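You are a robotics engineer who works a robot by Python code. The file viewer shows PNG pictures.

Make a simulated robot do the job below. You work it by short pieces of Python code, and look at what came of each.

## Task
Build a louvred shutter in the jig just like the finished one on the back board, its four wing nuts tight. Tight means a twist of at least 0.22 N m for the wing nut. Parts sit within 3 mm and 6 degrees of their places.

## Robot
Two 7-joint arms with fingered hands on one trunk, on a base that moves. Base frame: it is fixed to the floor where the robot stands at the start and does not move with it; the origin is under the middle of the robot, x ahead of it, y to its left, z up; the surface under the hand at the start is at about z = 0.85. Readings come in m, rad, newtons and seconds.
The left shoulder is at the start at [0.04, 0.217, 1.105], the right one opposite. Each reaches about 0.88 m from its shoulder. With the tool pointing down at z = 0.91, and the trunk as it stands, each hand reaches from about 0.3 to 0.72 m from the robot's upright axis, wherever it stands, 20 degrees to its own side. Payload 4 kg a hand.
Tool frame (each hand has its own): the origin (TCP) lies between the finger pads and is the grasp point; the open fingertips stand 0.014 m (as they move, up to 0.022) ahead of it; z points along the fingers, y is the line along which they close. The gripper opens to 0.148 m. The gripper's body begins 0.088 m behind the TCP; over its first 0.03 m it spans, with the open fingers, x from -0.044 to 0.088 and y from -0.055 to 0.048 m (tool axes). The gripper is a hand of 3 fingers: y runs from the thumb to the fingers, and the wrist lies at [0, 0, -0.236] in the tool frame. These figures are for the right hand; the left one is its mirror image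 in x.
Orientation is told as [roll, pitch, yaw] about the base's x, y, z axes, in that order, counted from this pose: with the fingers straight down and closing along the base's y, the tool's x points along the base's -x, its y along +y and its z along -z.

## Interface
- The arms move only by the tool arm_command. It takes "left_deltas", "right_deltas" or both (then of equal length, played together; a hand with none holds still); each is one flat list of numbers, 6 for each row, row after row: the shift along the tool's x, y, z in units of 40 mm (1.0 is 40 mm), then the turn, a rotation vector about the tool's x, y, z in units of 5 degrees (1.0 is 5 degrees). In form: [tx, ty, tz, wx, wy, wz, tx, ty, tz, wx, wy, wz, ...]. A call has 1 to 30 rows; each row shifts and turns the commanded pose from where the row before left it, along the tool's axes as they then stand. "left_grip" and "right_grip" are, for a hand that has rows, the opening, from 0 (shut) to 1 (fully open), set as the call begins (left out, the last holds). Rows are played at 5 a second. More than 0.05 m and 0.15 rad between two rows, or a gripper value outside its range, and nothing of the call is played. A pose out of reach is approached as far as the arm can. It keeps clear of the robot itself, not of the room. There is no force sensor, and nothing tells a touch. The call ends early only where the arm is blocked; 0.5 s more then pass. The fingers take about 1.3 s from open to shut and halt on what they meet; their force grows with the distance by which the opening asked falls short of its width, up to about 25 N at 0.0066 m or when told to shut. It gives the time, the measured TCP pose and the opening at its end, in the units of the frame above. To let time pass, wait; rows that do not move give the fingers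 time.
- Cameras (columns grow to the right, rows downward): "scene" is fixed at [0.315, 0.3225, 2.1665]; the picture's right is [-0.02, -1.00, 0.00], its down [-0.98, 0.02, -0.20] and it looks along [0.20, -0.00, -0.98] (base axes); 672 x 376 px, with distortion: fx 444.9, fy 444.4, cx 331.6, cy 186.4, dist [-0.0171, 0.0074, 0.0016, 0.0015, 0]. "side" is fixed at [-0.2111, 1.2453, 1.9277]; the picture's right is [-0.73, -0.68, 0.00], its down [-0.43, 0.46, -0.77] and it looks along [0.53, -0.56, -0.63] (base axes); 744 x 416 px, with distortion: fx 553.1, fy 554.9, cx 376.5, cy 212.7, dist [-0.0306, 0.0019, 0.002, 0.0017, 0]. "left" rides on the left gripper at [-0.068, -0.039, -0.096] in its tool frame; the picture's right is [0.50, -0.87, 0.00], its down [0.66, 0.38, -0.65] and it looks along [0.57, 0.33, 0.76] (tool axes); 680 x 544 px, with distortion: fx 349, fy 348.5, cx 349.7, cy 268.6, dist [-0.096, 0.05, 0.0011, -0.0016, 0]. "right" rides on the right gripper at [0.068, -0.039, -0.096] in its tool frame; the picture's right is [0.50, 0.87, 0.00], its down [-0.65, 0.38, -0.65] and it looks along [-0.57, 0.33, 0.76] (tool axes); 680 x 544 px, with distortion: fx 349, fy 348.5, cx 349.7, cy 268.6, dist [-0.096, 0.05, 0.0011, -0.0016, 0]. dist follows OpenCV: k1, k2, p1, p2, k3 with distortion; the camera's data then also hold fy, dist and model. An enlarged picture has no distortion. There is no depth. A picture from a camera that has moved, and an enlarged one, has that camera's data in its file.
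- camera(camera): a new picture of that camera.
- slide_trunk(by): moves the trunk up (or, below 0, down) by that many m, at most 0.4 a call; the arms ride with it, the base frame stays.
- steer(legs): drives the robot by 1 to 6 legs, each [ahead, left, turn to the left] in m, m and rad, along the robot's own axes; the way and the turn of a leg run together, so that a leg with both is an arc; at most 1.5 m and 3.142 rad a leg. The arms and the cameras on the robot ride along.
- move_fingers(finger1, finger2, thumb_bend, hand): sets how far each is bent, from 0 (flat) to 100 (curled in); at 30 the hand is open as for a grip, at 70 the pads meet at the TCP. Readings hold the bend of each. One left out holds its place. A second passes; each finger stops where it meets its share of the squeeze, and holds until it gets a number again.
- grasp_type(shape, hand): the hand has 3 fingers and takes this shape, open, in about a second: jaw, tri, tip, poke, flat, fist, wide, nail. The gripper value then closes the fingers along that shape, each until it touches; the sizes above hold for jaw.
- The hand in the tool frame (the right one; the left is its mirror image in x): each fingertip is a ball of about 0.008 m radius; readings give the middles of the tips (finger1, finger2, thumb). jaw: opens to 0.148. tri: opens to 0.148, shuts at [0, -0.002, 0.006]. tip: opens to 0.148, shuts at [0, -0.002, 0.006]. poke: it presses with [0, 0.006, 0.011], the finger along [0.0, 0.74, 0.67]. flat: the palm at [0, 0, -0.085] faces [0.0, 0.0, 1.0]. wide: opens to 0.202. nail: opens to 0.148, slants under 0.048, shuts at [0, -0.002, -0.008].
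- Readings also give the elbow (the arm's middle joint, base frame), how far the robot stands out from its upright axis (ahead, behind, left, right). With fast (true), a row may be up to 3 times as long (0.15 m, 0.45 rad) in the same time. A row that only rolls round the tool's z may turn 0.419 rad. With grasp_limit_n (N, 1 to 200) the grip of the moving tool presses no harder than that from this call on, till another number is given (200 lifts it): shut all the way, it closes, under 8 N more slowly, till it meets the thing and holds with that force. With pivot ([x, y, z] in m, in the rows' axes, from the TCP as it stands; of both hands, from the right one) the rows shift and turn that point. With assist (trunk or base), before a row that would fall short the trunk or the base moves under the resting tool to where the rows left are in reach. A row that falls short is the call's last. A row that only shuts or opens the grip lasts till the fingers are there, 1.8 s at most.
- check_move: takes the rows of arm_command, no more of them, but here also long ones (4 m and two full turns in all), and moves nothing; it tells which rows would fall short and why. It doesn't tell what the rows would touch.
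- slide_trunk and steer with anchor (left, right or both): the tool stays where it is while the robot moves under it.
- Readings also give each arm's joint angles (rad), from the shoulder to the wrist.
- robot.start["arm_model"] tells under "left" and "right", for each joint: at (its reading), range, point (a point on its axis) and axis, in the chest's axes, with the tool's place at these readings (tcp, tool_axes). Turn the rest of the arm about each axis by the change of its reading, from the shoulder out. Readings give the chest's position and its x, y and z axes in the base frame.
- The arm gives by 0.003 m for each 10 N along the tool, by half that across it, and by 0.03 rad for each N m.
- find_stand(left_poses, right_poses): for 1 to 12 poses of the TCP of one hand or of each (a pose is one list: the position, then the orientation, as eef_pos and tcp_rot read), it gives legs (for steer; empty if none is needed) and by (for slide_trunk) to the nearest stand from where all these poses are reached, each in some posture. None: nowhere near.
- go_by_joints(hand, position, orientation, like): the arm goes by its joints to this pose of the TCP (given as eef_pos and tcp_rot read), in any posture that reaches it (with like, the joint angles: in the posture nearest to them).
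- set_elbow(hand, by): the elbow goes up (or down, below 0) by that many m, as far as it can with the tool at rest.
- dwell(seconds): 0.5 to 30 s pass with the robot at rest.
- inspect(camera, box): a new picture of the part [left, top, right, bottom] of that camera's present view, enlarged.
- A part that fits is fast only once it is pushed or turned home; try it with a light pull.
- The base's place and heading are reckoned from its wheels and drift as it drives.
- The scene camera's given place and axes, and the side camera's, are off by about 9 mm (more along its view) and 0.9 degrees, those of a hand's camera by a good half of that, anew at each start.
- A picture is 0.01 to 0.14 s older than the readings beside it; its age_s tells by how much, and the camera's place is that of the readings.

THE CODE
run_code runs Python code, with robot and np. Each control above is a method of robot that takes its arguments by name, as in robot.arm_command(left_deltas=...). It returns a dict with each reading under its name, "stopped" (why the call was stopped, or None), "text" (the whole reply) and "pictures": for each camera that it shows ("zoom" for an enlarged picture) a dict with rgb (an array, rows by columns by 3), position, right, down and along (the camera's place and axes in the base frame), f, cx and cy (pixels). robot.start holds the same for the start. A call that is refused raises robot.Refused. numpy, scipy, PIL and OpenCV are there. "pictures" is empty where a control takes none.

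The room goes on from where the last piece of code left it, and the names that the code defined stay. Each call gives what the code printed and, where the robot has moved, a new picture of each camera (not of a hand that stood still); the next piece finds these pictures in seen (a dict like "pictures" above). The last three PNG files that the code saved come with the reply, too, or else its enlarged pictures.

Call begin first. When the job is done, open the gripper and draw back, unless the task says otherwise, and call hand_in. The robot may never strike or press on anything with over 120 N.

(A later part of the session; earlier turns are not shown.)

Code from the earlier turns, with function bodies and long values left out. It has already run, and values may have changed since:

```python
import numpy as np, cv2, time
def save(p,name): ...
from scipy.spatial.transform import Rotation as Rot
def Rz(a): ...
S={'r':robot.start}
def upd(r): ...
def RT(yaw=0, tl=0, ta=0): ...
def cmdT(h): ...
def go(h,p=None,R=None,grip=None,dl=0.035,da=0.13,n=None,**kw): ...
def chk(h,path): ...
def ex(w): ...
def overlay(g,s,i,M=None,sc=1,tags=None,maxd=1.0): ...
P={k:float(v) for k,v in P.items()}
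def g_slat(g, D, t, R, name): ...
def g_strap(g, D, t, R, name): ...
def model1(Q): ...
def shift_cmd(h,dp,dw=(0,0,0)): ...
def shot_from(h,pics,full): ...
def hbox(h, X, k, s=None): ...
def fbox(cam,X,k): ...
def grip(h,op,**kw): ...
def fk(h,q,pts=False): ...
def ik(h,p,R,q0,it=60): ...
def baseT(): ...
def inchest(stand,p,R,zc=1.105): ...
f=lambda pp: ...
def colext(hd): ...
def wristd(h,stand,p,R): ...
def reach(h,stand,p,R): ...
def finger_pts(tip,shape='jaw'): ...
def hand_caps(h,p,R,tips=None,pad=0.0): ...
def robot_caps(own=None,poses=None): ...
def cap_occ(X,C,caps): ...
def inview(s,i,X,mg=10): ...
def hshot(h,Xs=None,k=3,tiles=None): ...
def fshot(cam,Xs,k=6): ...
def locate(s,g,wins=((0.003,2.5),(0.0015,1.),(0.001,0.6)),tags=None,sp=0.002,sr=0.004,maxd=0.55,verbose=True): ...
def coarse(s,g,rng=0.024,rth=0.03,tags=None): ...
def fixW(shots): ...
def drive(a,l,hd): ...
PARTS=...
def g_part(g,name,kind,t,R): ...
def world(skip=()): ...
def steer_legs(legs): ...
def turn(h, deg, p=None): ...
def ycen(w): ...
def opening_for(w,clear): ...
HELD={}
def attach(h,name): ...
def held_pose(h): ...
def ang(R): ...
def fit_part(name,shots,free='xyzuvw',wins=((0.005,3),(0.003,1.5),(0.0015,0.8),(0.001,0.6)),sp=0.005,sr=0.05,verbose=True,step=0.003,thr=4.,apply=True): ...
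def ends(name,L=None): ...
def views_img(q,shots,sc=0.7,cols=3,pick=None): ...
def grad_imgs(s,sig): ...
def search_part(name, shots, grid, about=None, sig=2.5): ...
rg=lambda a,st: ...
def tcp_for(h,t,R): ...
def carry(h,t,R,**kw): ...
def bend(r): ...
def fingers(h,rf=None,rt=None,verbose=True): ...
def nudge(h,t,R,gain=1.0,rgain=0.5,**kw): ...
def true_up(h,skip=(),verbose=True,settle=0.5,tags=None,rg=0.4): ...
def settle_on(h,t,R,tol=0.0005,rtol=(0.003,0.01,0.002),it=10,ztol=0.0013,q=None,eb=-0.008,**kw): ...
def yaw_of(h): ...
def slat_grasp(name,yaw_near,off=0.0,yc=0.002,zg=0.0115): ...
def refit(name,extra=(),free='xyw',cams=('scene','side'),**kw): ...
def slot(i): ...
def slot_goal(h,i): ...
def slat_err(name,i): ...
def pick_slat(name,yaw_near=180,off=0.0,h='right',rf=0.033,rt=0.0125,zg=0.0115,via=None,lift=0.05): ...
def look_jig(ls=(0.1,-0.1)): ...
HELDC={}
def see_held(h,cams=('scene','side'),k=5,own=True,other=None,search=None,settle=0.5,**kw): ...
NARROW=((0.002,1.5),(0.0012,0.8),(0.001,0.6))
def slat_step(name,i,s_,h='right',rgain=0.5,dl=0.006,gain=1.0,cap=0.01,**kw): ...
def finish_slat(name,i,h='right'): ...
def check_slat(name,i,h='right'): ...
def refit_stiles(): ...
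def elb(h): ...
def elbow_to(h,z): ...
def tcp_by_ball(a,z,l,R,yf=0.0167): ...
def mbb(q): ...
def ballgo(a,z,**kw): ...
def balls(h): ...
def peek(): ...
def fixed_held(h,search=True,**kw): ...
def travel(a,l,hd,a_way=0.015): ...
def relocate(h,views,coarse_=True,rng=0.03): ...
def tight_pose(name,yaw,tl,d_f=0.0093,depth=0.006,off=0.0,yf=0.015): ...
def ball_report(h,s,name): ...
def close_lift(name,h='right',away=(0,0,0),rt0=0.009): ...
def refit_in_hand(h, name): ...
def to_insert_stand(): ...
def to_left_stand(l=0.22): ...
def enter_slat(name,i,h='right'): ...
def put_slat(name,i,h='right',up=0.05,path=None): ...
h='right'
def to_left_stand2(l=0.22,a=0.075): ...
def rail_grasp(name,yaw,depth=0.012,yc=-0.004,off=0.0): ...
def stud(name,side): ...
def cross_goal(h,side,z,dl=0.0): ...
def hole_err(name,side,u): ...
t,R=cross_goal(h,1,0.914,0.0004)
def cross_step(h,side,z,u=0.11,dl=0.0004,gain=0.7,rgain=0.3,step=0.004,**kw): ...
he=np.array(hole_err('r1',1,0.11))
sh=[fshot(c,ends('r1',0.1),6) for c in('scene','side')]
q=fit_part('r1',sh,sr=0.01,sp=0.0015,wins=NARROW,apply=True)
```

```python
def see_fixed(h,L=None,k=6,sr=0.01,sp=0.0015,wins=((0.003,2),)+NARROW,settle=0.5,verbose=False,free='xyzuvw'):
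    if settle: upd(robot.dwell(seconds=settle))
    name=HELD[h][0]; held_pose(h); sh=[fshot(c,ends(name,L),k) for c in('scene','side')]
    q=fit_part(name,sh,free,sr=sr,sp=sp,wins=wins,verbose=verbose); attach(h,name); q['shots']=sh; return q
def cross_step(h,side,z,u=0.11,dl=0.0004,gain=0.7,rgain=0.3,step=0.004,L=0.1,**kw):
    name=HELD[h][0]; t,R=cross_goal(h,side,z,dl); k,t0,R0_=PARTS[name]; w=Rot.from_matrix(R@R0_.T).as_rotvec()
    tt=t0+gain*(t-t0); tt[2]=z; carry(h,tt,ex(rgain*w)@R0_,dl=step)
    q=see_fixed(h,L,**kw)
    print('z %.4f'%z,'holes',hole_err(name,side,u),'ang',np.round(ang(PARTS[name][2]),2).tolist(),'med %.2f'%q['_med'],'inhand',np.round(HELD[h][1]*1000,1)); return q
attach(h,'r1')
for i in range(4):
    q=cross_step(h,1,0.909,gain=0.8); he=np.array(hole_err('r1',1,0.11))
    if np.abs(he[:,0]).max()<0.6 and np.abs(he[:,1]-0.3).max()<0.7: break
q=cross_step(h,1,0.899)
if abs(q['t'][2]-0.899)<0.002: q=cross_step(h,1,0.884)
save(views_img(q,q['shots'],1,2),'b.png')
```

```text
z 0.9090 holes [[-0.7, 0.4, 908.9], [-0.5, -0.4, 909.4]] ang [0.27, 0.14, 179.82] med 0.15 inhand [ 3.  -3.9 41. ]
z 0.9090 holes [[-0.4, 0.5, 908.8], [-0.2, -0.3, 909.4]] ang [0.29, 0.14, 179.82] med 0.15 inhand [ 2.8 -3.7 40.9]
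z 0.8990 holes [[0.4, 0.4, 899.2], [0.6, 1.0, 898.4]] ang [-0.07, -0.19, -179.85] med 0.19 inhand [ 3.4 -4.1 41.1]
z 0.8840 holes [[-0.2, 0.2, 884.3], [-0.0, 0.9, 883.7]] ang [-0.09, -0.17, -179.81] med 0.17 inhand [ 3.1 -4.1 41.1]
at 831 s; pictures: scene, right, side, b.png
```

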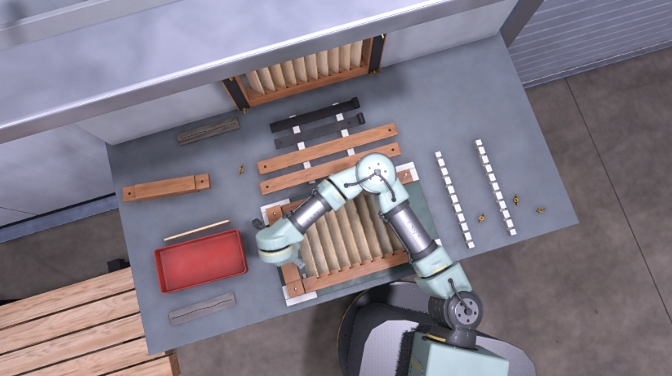

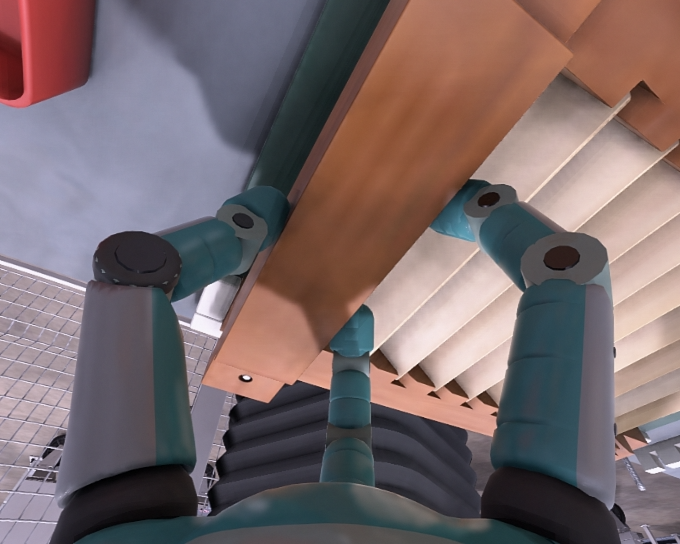

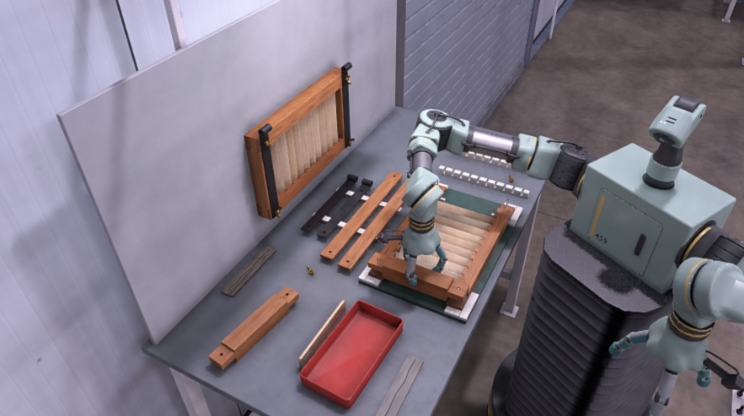

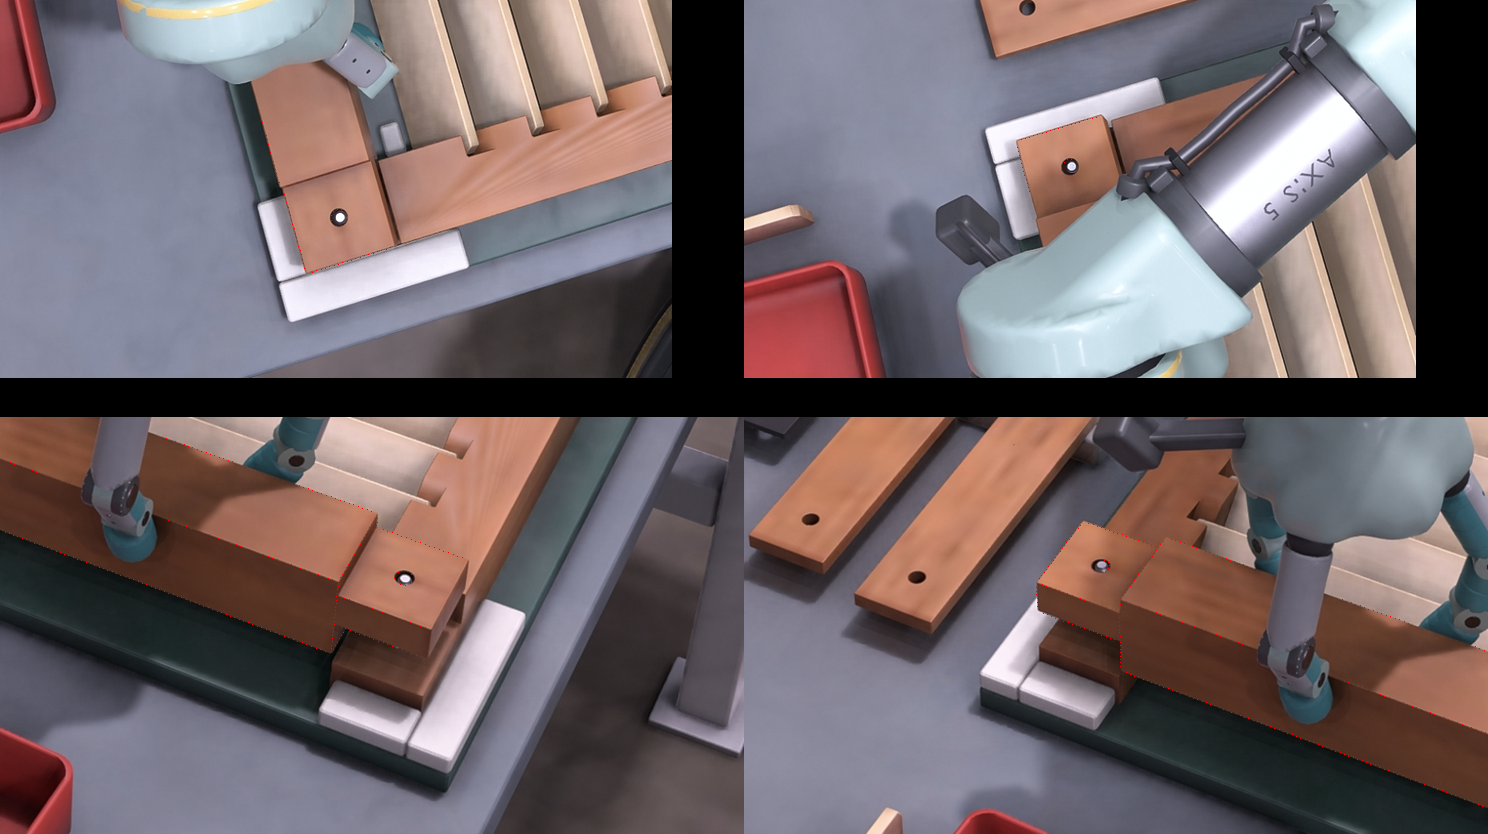

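```python
q=cross_step(h,1,0.8765,gain=0.3,rgain=0,step=0.003)
if abs(q['t'][2]-0.8765)<0.0012 and abs(ang(q['R'])[1])<0.5:
    q=cross_step(h,1,0.868,gain=0.3,rgain=0,step=0.003)
    if abs(q['t'][2]-0.868)<0.0012: q=cross_step(h,1,0.8612,gain=0.3,rgain=0,step=0.003)
save(views_img(q,q['shots'],1,2),'b.png')
```

```text
z 0.8765 holes [[-0.1, -0.5, 877.1], [0.1, -0.1, 876.2]] ang [-0.11, -0.23, -179.89] med 0.21 inhand [ 3.2 -3.4 41. ]
z 0.8680 holes [[-0.4, 0.1, 868.1], [-0.2, 0.8, 867.5]] ang [-0.11, -0.16, -179.8] med 0.20 inhand [ 3.  -3.9 41.2]
z 0.8612 holes [[-0.0, 0.1, 862.1], [0.2, 0.1, 861.9]] ang [-0.07, -0.06, -179.99] med 0.25 inhand [ 3.2 -3.5 40.4]
at 836 s; pictures: scene, right, side, b.png
```

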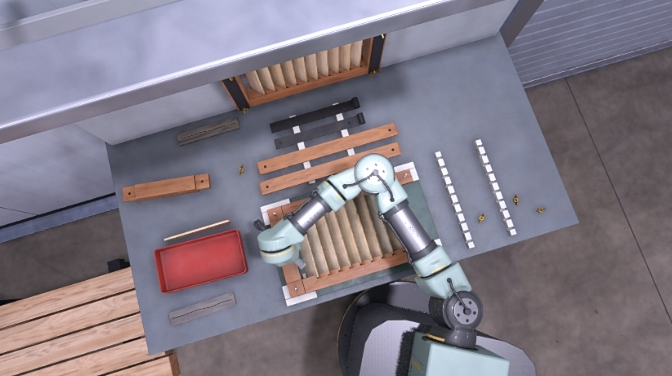

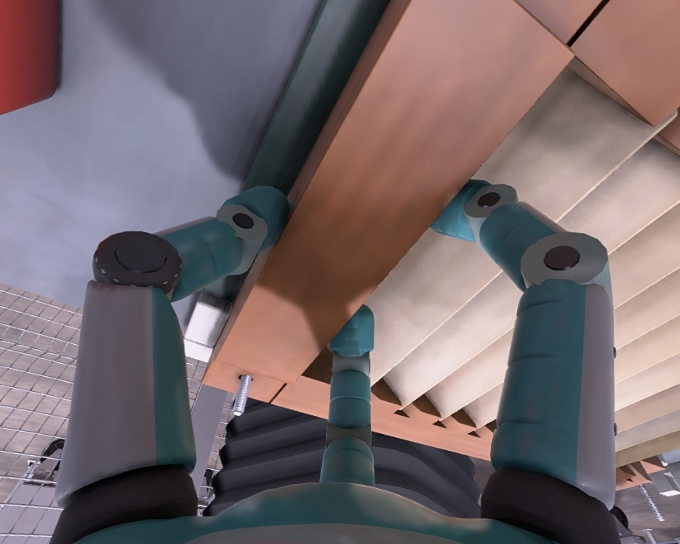

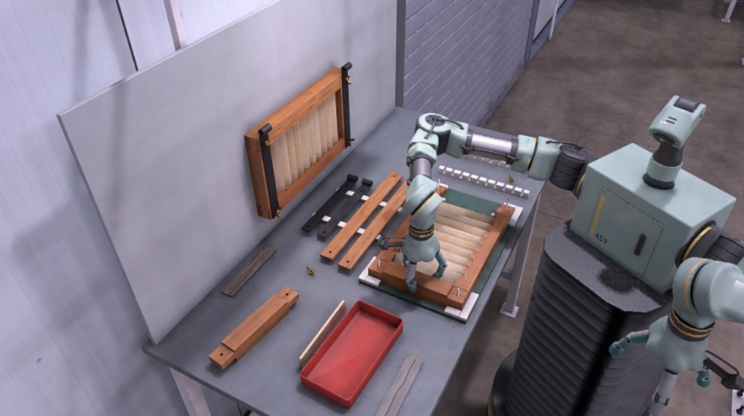

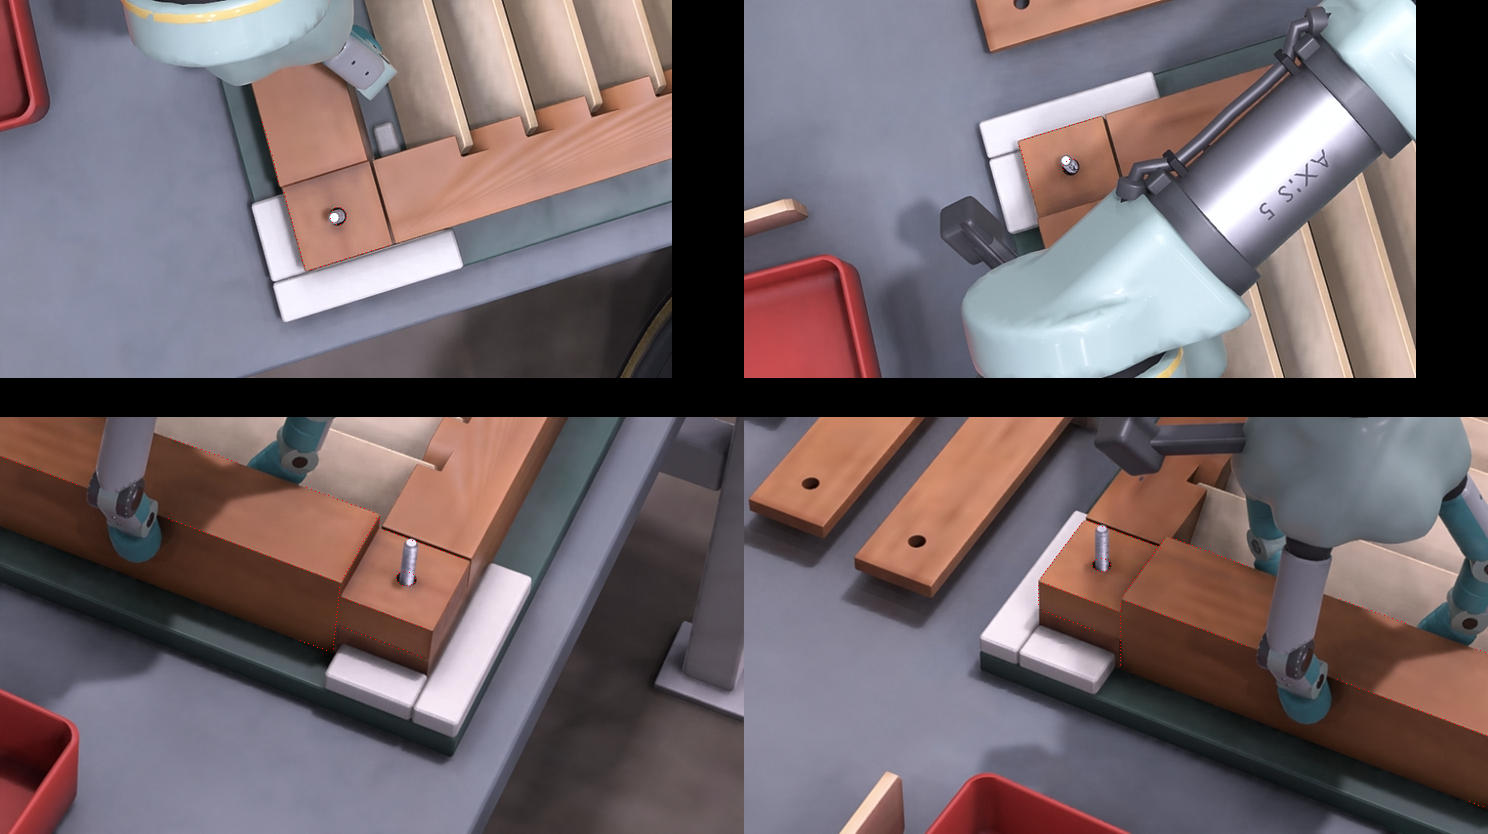

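```python
fingers(h,None,0.034); fingers(h,0.056,0.042); del HELD[h]; HELDC[h]=None
p,R=cmdT(h); go(h,p+[0,0,0.03],dl=0.01); go(h,p+[0.03,0,0.13])
q=refit('r1',free='xyzuvw',sr=0.005,sp=0.001,wins=NARROW); print(hole_err('r1',1,0.11))
grip(h,0.06); go(h,[0.6,0.05,1.04],RT(190)); elbow_to(h,1.22)
travel(None,0.22,62); ss=relocate('right',[([0.63,0.27,1.04],RT(220))])
if ss[0].q[2]>0.8:
    drive(0.06,0.22,62); ss=relocate('right',[([0.65,0.27,1.03],RT(220)),([0.66,0.36,1.02],RT(150))],rng=0.012)
    q=refit('t9',[ss[-1]],sr=0.01,sp=0.002,wins=NARROW)
```

```text
tips [[34.2, 20.1, 5.6], [-37.7, 19.1, 6.8], [-0.5, -37.7, 8.0]] [53.0, 51.0, 55.0]
tips [[48.9, 28.3, 5.2], [-49.9, 27.9, 6.1], [0.2, -42.8, 5.6]] [44.0, 44.0, 51.0]
r1 at [0.5    0.1994 0.8622] [-7.0000e-02  8.0000e-02 -1.7989e+02] moved [-0.4  0.7  0.2 -0.1 -2.3  1.7] sd [0.1 0.1 0.1 2.3 1.4 1.3] n [61, 313] med 0.14
[[-0.5, 0.6, 862.1], [-0.3, 0.9, 862.4]]
elbow [ 0.589 -0.222  1.199] -> [ 0.589 -0.222  1.199] [2.353, 1.218, -1.995, 1.794, -2.086, 2.3, -0.946]
base [0.012 0.217] 61.5
coarse [ 1.0363e+01 -6.0000e-03  0.0000e+00 -4.0000e-03]
locate right n 1068 med 0.10 inl 0.93 shift [ 1.2  0.4 -0.1 -1.2 -0.2 -6.9] sd [0.2 0.2 0.2 0.7 0.5 0.4]
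W -0.2494 [ 0.02   -0.1529  0.0002] dz -0.0001
 true-cmd [[-0.7, -0.4, 0.9, 1.8, 1.4, 3.8]]
base [0.012 0.222] 61.5
base [0.062 0.22 ] 62.1
coarse [ 9.945e+00 -6.000e-03  2.000e-03  0.000e+00]
locate right n 981 med 0.10 inl 0.95 shift [ 2.1 -0.4 -0.2 -0.9  1.8 -5.2] sd [0.2 0.2 0.2 0.7 0.5 0.4]
W -0.2486 [ 0.0193 -0.1536  0.0002] dz -0.0002
locate right n 920 med 0.13 inl 0.98 shift [ 1.4 -1.2  0.5 -1.4 -1.   0. ] sd [0.2 0.3 0.3 1.  0.8 0.4]
W -0.2486 [ 0.02   -0.1542  0.0002] dz 0.0001
 true-cmd [[-0.7, -0.3, 0.2, 1.1, 2.3, 3.4], [-0.2, -0.1, 1.5, -0.3, 2.3, 1.1]]
base [0.061 0.219] 62.1
t9 at [0.6341 0.4344 0.8698] [ 0.    0.   90.08] moved [-0.1 -0.   0.   0.   0.   1. ] sd [0.  0.1 0.5] n [46, 210, 204] med 0.25
at 856 s; pictures: scene, right, left, side, 3203_zoom.png, 3204_zoom.png, 3205_zoom.png
```

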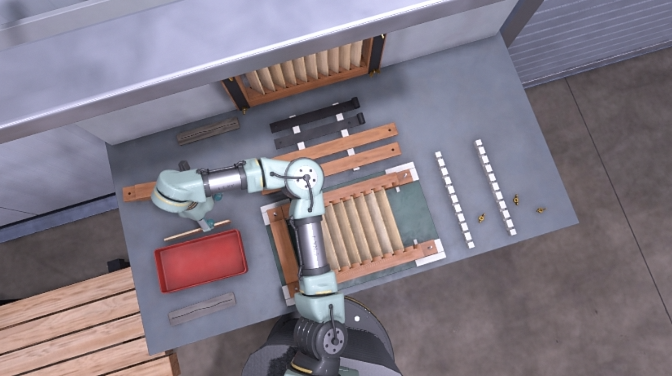

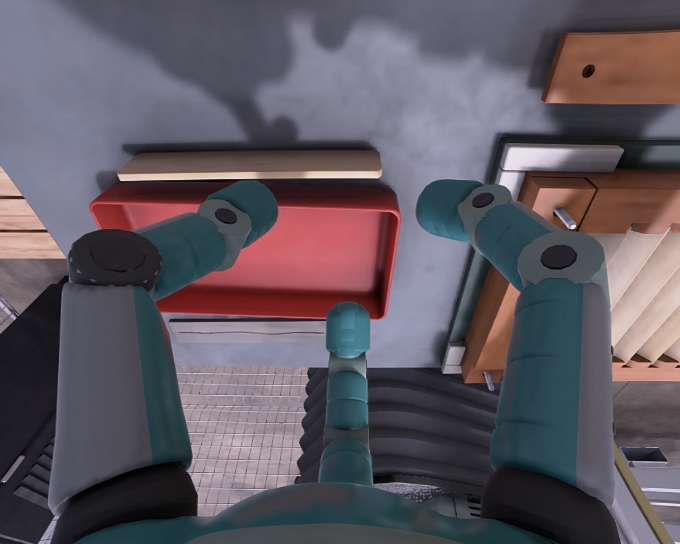

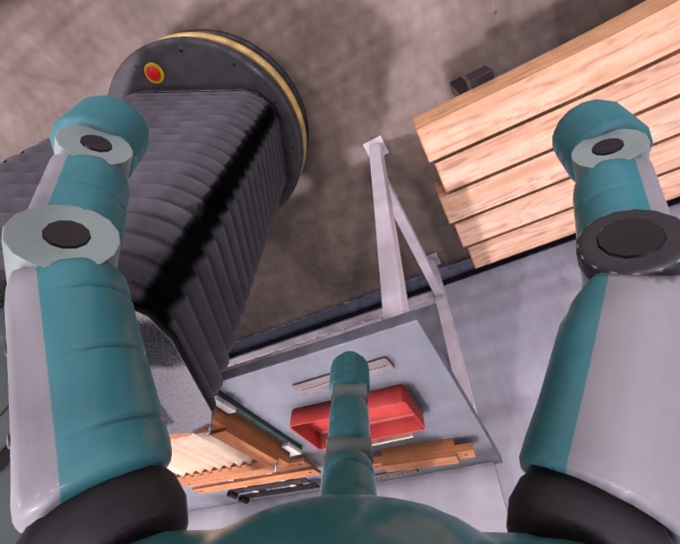

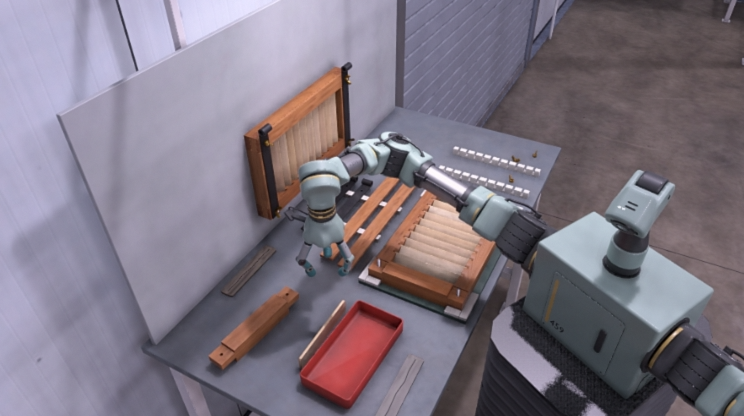

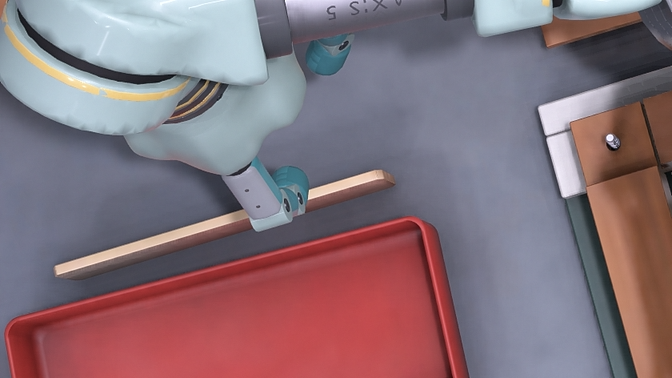

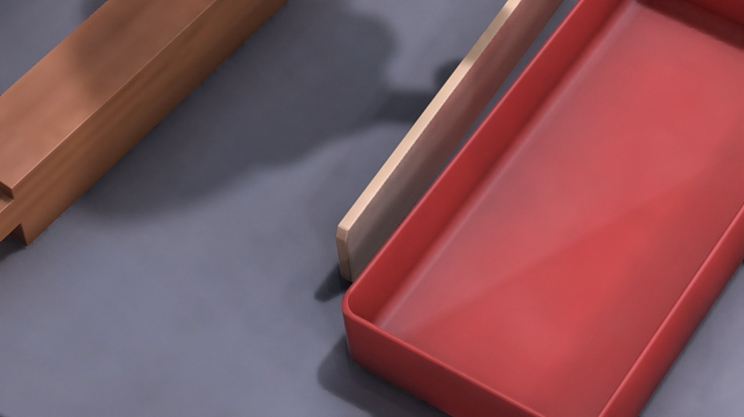

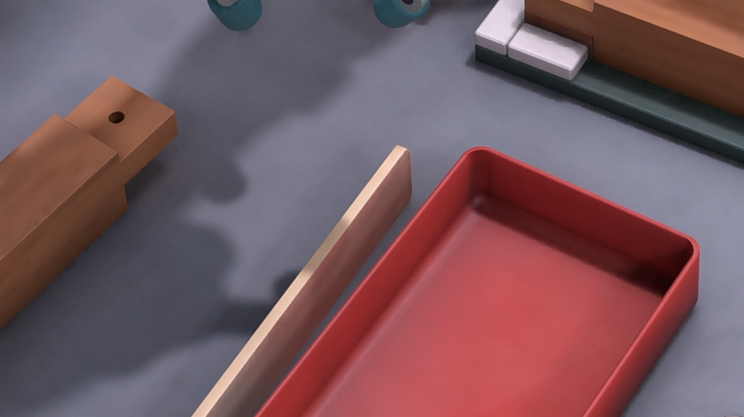

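```python
pg,Rg=tight_pose('t9',90,12,d_f=0.0098,depth=0.006,off=-0.003)
print(chk(h,[(pg+[0,0,0.1],Rg),(pg+[0,0,0.04],Rg),(pg,Rg)]))
fingers(h,0.029,0.0135)
go(h,pg+[0,0,0.1],Rg); print(elb(h))
go(h,pg+[0,0,0.04],Rg); s=true_up(h); print(elb(h),S['r'][h+'_joint angles']); ball_report(h,s,'t9')
go(h,pg+[0,0,0.022],Rg,dl=0.01); s=true_up(h); ball_report(h,s,'t9')
go(h,pg+[0,0,0.014],Rg,dl=0.006); s=true_up(h); ball_report(h,s,'t9')
a=fshot('side',[pg],6); save(a.pics[0],'a.png'); save(overlay(world(),s,0),'b.png')
```

```text
every row is in reach
right fingertips at the last pose, as now bent (base frame): [[0.443, 0.683, 0.883], [0.427, 0.747, 0.883], [0.489, 0.729, 0.871]]
tips [[26.3, 15.2, 6.9], [-25.1, 15.5, 5.6], [-0.2, -16.2, 6.4]] [58.0, 58.0, 66.0]
[0.633 0.16  1.16 ]
true-cmd [-0.5 -2.9 -1.5 -0.  -1.8  0.3] n 176 med 0.20 inl 0.74
[0.635 0.153 1.131] [1.737, 1.161, -1.627, 1.583, -1.988, 2.059, 0.836]
balls in t9 [[-32.2, 13.7, 51.5], [19.2, 13.7, 52.8], [-5.4, -15.7, 46.4]]
true-cmd [-0.1  1.2 -0.3 -0.1 -2.5  0.7] n 182 med 0.15 inl 0.72
balls in t9 [[-28.1, 13.3, 34.6], [23.3, 13.3, 36.0], [-1.3, -16.1, 29.6]]
true-cmd [ 1.8  0.5  0.6 -1.6 -1.3  1.1] n 192 med 0.22 inl 0.68
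balls in t9 [[-28.8, 11.4, 27.6], [22.6, 11.4, 28.9], [-2.0, -18.0, 22.5]]
at 864 s; pictures: scene, right, side, a.png, b.png
```

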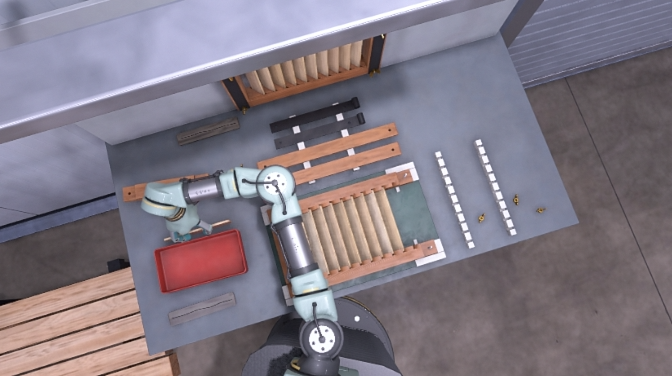

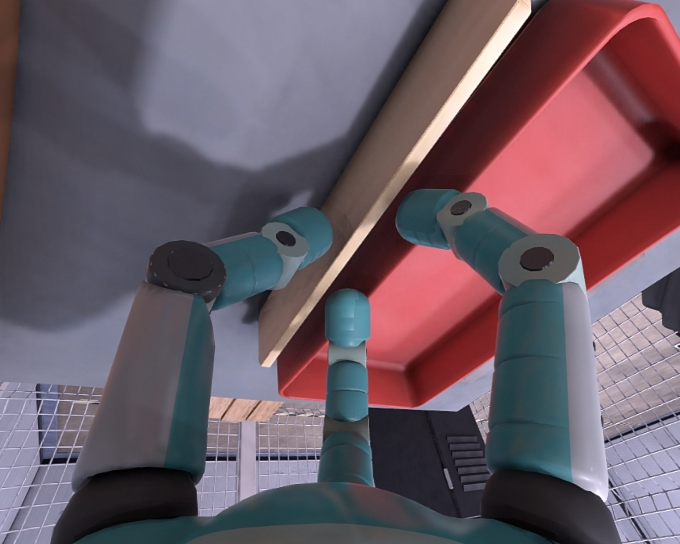

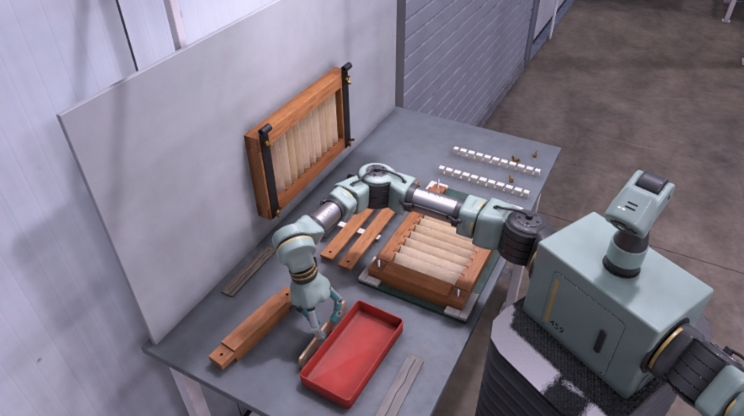

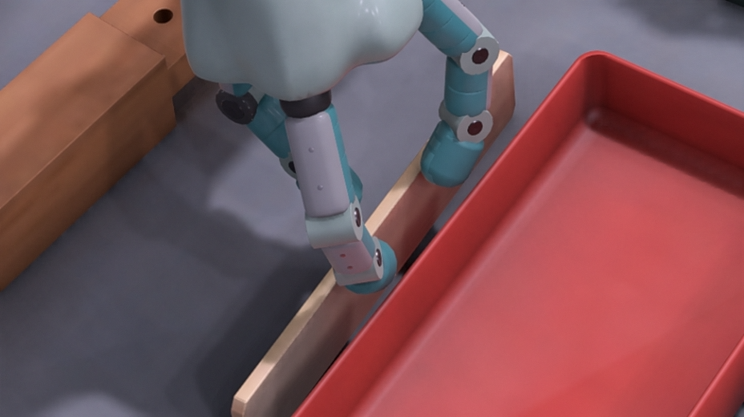

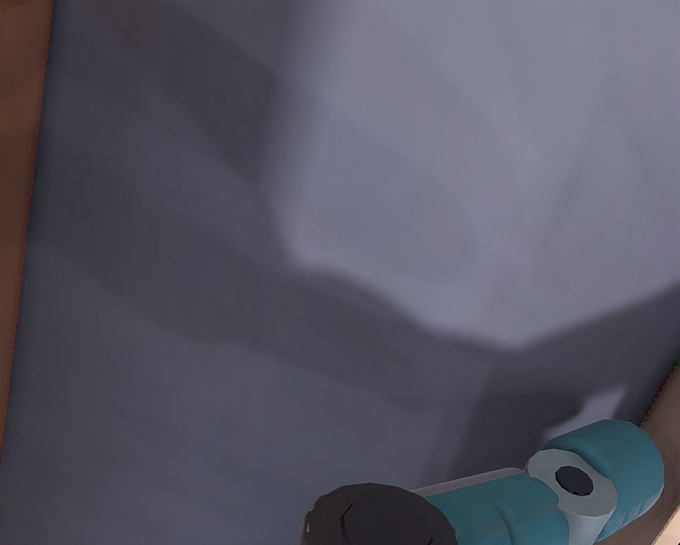

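```python
go(h,pg+[0,0,0.008],Rg,dl=0.004); s=true_up(h); ball_report(h,s,'t9')
go(h,pg,Rg,dl=0.003); upd(robot.dwell(seconds=0.5))
q=close_lift('t9',away=(0.008,0,0))
save(views_img(q,q['shots'],0.8,2,[0,1,2,8]),'b.png')
```

```text
true-cmd [-0.4 -0.   0.5 -1.4 -1.1  1.3] n 168 med 0.25 inl 0.67
balls in t9 [[-29.4, 13.6, 21.5], [22.0, 13.7, 22.8], [-2.5, -15.8, 16.4]]
tips [[18.7, 11.6, 4.8], [-17.8, 11.8, 5.0], [-0.1, -4.7, 4.8]] [63.0, 63.0, 71.0]
search 17.6 [ 0.  0.  2.  0. 30.  0.]
t9 at [0.6383 0.4343 0.9319] [12.91 -0.24 89.66] moved [ -0.1  -1.2  -0.4   4.8 -14.5  -5.4] sd [0.  0.1 0.1 0.8 1.3 0.5] n [80, 135, 135] med 0.26
in hand [-1.8  3.8 16. ] [-179.11    0.33 -179.76]
at 873 s; pictures: scene, right, side, b.png
```

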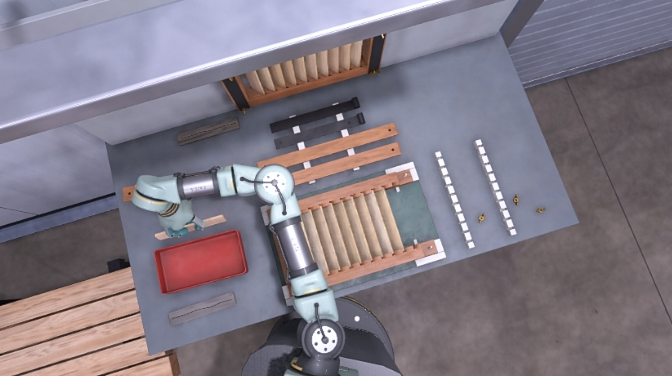

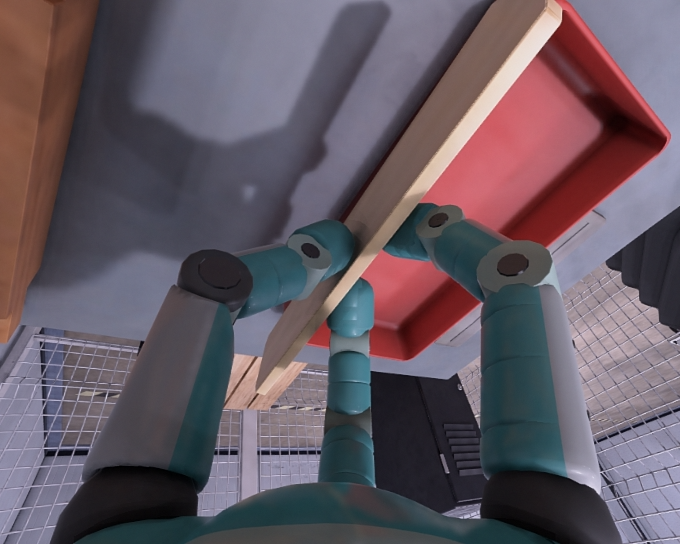

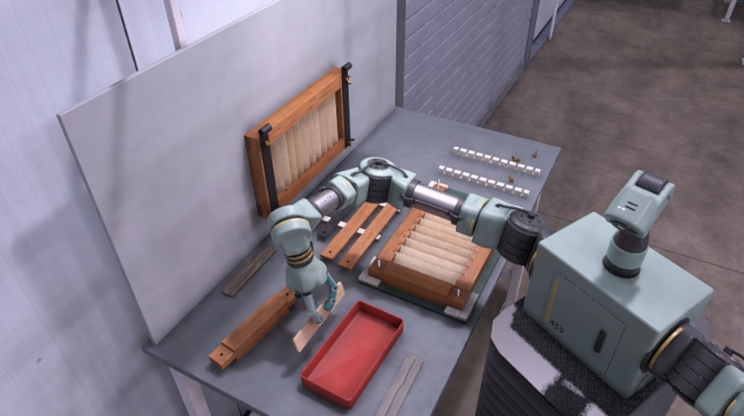

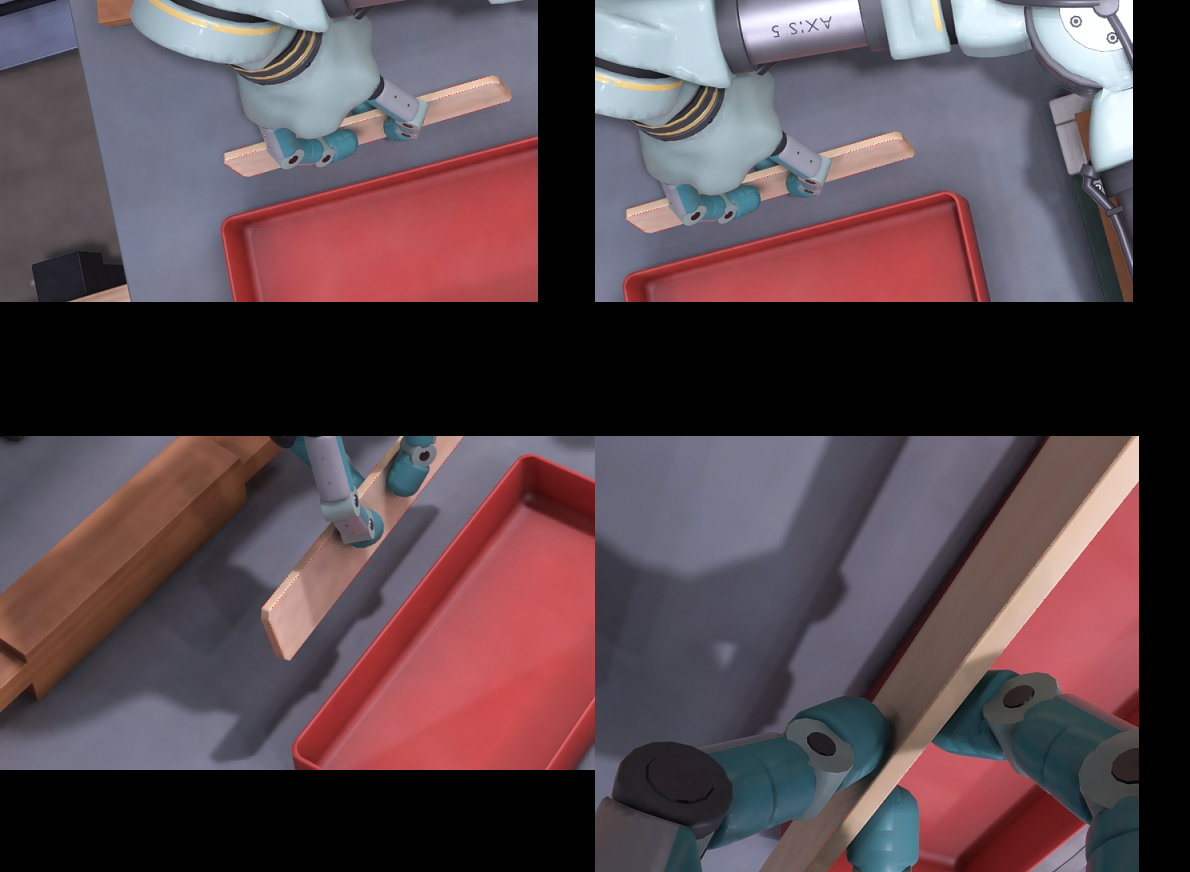

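```python
p,R=cmdT('right'); go('right',p+[0,0,0.06]); go('right',[0.64,0.33,1.04],RT(200)); elbow_to('right',1.2)
travel(0.015,-0.475,62)
ss=relocate('right',[([0.6,-0.24,1.01],RT(180)),([0.6,-0.3,0.98],RT(180))])
q=refit_in_hand('right','t9')
if q['_med']<0.3:
    q,ok=put_slat('t9',9,path=[([0.6,-0.3,1.02],RT(180))]); print(ok)
look_jig()
```

```text
elbow [0.618 0.068 1.181] -> [0.618 0.068 1.181] [2.426, 1.319, -2.019, 1.84, -2.19, 2.414, -1.232]
base [ 0.019 -0.474] 62.0
coarse [ 1.0263e+01 -6.0000e-03  0.0000e+00  4.0000e-03]
locate right n 845 med 0.25 inl 0.91 shift [-1.3  0.1  0.3 -2.5 -2.4 -0.4] sd [0.2 0.2 0.2 0.5 0.8 0.4]
W -0.243 [ 0.0183 -0.1607  0.0002] dz 0.0003
locate right n 524 med 0.16 inl 0.81 shift [ 1.1 -0.6  0.6 -0.4 -0.3  0.1] sd [0.1 0.2 0.2 0.5 0.6 0.3]
W -0.2429 [ 0.0189 -0.161   0.0002] dz 0.0004
 true-cmd [[-0.7, -0.1, 2.2, 3.3, 1.1, 1.3], [-0.2, -1.8, 1.7, 2.4, 2.0, -2.3]]
base [ 0.02  -0.481] 62.3
search 17.7 [  0.   0.   0. -30.  15.   0.]
t9 at [ 0.597  -0.3057  0.9661] [  2.18  -0.59 179.6 ] moved [ -1.3   0.4   0.4   5.  -12.5  -0.1] sd [0.2 0.  0.1 1.2 1.5 0.8] n [71, 173, 131] med 0.11
in hand [-3.2  3.6 15.5] [-177.68    0.47 -179.73]
t9 at [ 0.5031 -0.1873  0.9279] [ -45.09    0.3  -179.88] moved [ 0.1  0.  -0.6  8.1  1.1  0.1] sd [0.2 0.  0.1 1.3 1.1 0.5] n [148, 51, 134] med 0.17
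{'a': np.float64(2.7), 'n': [1.4, 2.3], 's': [63.8, 64.3], 'tilt': np.float64(-0.1)} [1.602, 1.414, -1.614, 2.309, -2.251, 0.967, 0.312]
  s 0.051 a -1.1 n [1.2, -0.2] s [50.3, 50.7] tilt -0.1 med 0.14 [149, 50, 133]
  s 0.051 a -0.4 n [-0.4, 0.2] s [51.3, 51.6] tilt 0.2 med 0.15 [149, 50, 133]
  s 0.036 a 0.1 n [-0.2, -0.1] s [36.9, 37.0] tilt 0.0 med 0.14 [145, 51, 133]
  s 0.02 a -0.5 n [-0.2, -0.2] s [18.7, 18.8] tilt 0.0 med 0.15 [141, 45, 133]
  s 0.006 a 0.4 n [-0.3, -0.7] s [6.1, 5.8] tilt -0.1 med 0.20 [133, 41, 130]
  s -0.0003 a 1.1 n [0.4, 0.2] s [0.1, 0.2] tilt 0.2 med 0.28 [75, 43, 127]
final a -0.0 n [0.8, 0.5] s [-0.3, -0.3] tilt -1.9 med 0.23 [120, 60, 137]
True
at 906 s; pictures: scene, right, left, side, b.png, a.png
```

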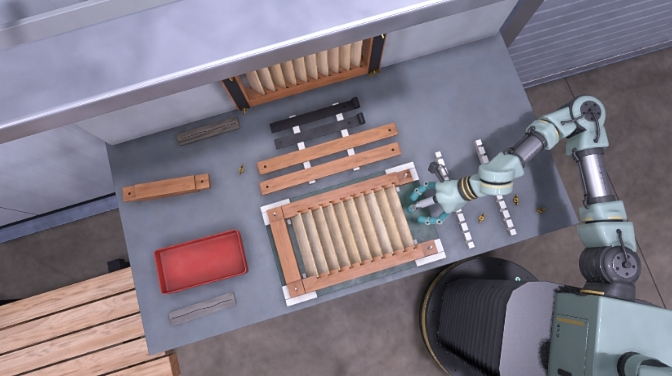

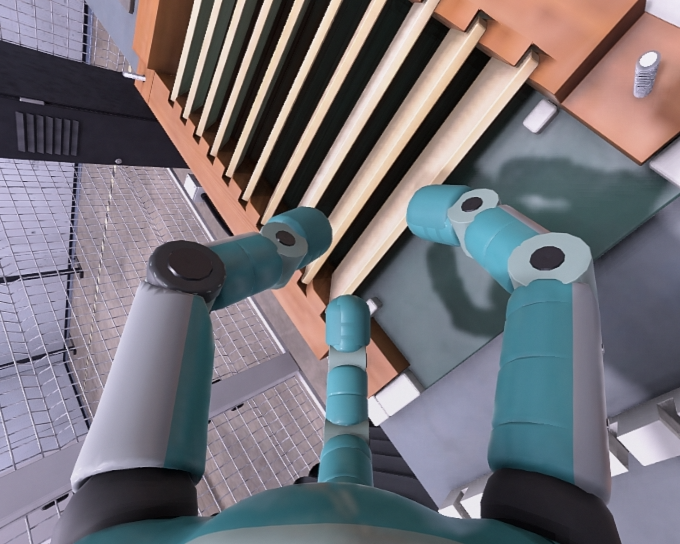

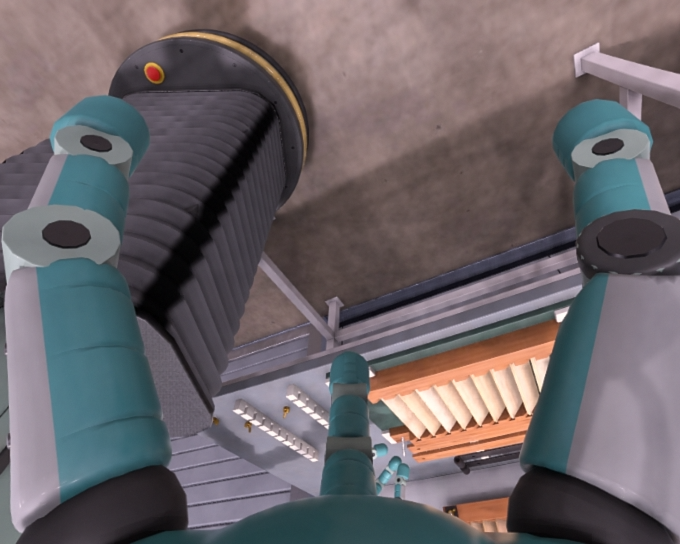

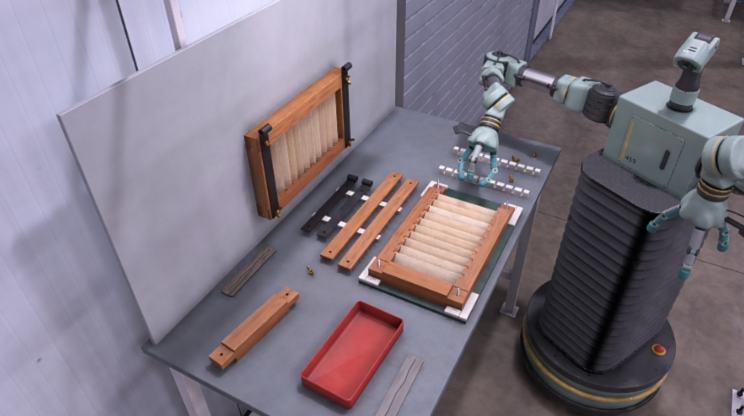

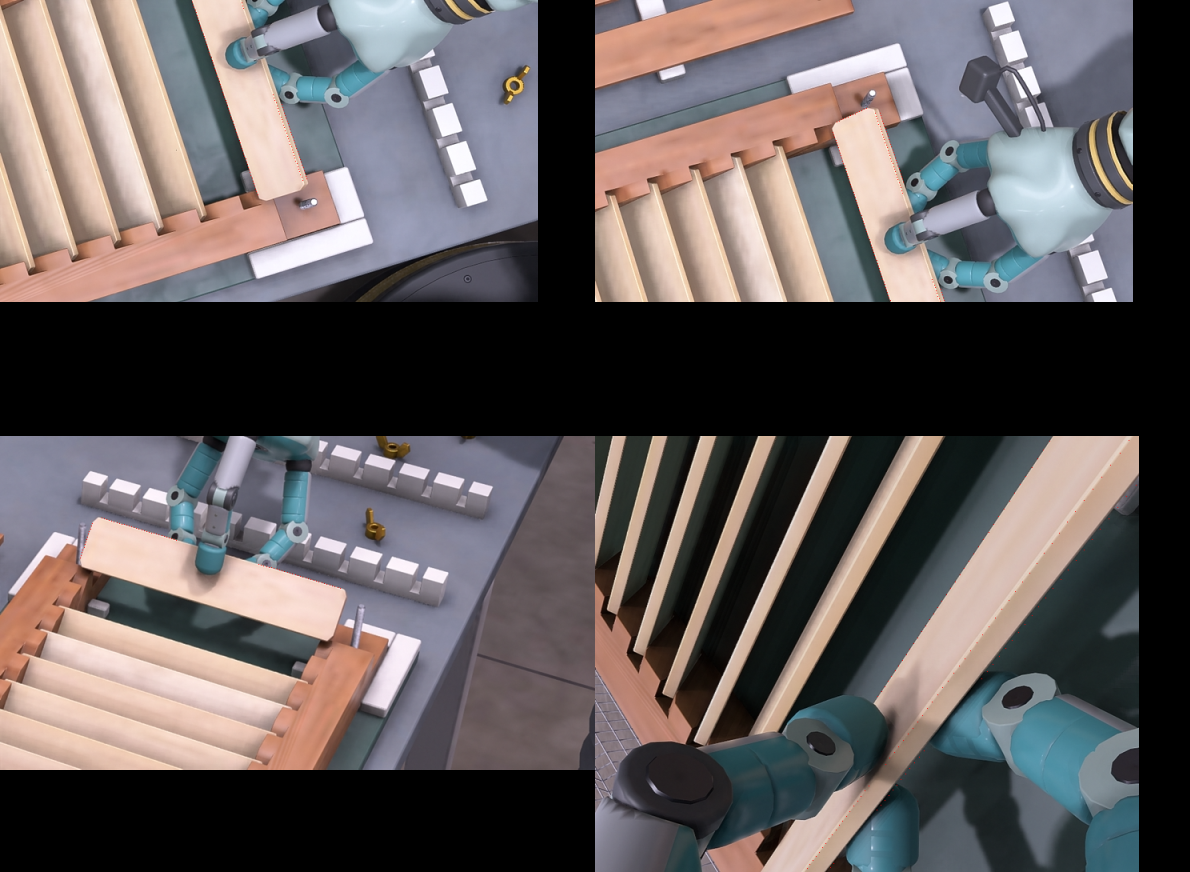

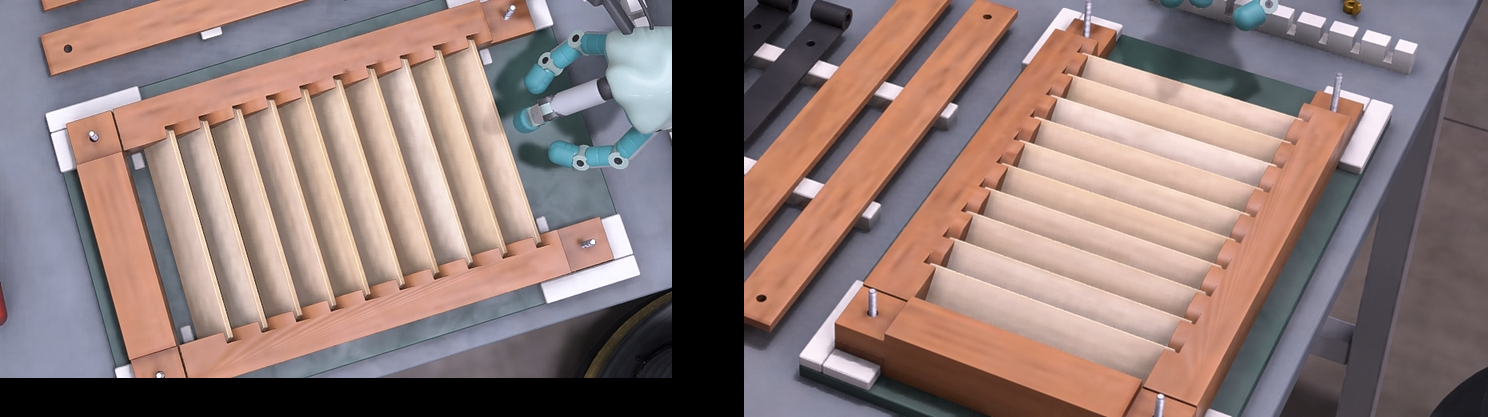

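```python
grip('right',0.06); go('right',[0.58,-0.36,1.04],RT(190)); elbow_to('right',1.22)
travel(None,0.28,62); ss=relocate('right',[([0.63,0.29,1.05],RT(220))])
if ss[0].q[2]>0.8:
    drive(0.072,0.28,62); ss=relocate('right',[([0.66,0.30,1.03],RT(220)),([0.70,0.36,1.03],RT(170))],rng=0.012)
    q=refit('r2',[ss[-1]],sr=0.01,sp=0.002,wins=NARROW)
    pg,Rg=rail_grasp('r2',90,depth=0.011)
    c=chk(h,[(pg+[0,0,0.1],Rg),(pg+[0,0,0.04],Rg),(pg,Rg)]); print(c)
    if 'every row is in reach' in c:
        fingers(h,0.060,0.040)
        go(h,pg+[0,0,0.1],Rg); print(elb(h))
        go(h,pg+[0,0,0.04],Rg); s=true_up(h); print(elb(h),S['r'][h+'_joint angles']); ball_report(h,s,'r2')
        go(h,pg+[0,0,0.022],Rg,dl=0.01); s=true_up(h); ball_report(h,s,'r2')
        a=fshot('side',[pg],5); save(a.pics[0],'a.png')
```

```text
elbow [ 0.581 -0.621  1.176] -> [ 0.569 -0.635  1.217] [2.648, 1.25, -2.33, 1.887, -1.969, 2.182, -0.874]
base [0.025 0.278] 60.6
coarse [ 9.714e+00 -1.200e-02 -2.000e-03 -6.000e-03]
locate right n 987 med 0.10 inl 0.91 shift [ 1.1  0.5  0.1 -0.9 -0.6 -3. ] sd [0.3 0.2 0.3 0.8 0.5 0.5]
W -0.2339 [ 0.024  -0.1597  0.0002] dz 0.0001
 true-cmd [[-0.9, 0.5, -1.5, 1.5, 0.3, 1.8]]
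base [0.026 0.28 ] 61.1
base [0.071 0.281] 61.8
!! off by [11.5  6.3 11.1] [0.  0.1 0.9]
['right hand out of reach, approached as far as the arm can: row 1 (row 1: joint 1, 6 at its end (1 is at the shoulder); short by 0.017 m and 0.017 rad)']
coarse [ 9.843e+00  6.000e-03 -2.000e-03  0.000e+00]
locate right n 937 med 0.09 inl 0.94 shift [-2.3  1.8 -0.4 -1.4 -2.2  7.7] sd [0.3 0.2 0.4 1.  0.8 0.5]
W -0.2323 [ 0.026  -0.1597  0.0002] dz -0.0004
!! off by [ 8.6  5.7 10.6] [0.2 0.3 0.9]
[]
locate right n 781 med 0.12 inl 0.90 shift [-0.1 -0.4  0.7  0.9 -0.1 -0.4] sd [0.2 0.4 0.4 1.3 0.8 0.4]
W -0.2325 [ 0.0259 -0.1597  0.0002] dz 0.0002
 true-cmd [[9.9, 5.4, 12.0, 0.0, 0.6, 15.4], [8.2, 5.0, 11.5, 5.2, 3.0, 14.5]]
base [0.073 0.282] 61.9
r2 at [0.786  0.4932 0.85  ] [ 0.    0.   82.65] moved [-0.  -0.   0.   0.   0.  -0.2] sd [0.  0.1 0.4] n [121, 369, 47] med 0.19
every row is in reach
right fingertips at the last pose, as now bent (base frame): [[0.57, 0.777, 0.882], [0.563, 0.842, 0.882], [0.623, 0.816, 0.882]]
tips [[51.8, 31.0, 5.9], [-52.6, 31.2, 6.1], [0.1, -41.6, 6.5]] [41.0, 41.0, 52.0]
[0.637 0.254 1.171]
true-cmd [-0.2  1.1 -0.1 -3.5 -4.5  1.1] n 110 med 0.24 inl 0.92
[0.642 0.25  1.137] [1.758, 1.058, -1.672, 1.152, -2.203, 2.042, 0.614]
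balls in r2 [[-50.8, 35.3, 72.3], [54.7, 35.5, 71.7], [1.0, -37.2, 71.9]]
true-cmd [ 0.7 -1.7  0.4 -4.8 -3.7  1.8] n 114 med 0.18 inl 0.91
balls in r2 [[-53.5, 34.0, 54.9], [52.0, 34.2, 54.2], [-1.7, -38.6, 54.4]]
at 932 s; pictures: scene, right, left, side, a.png
```

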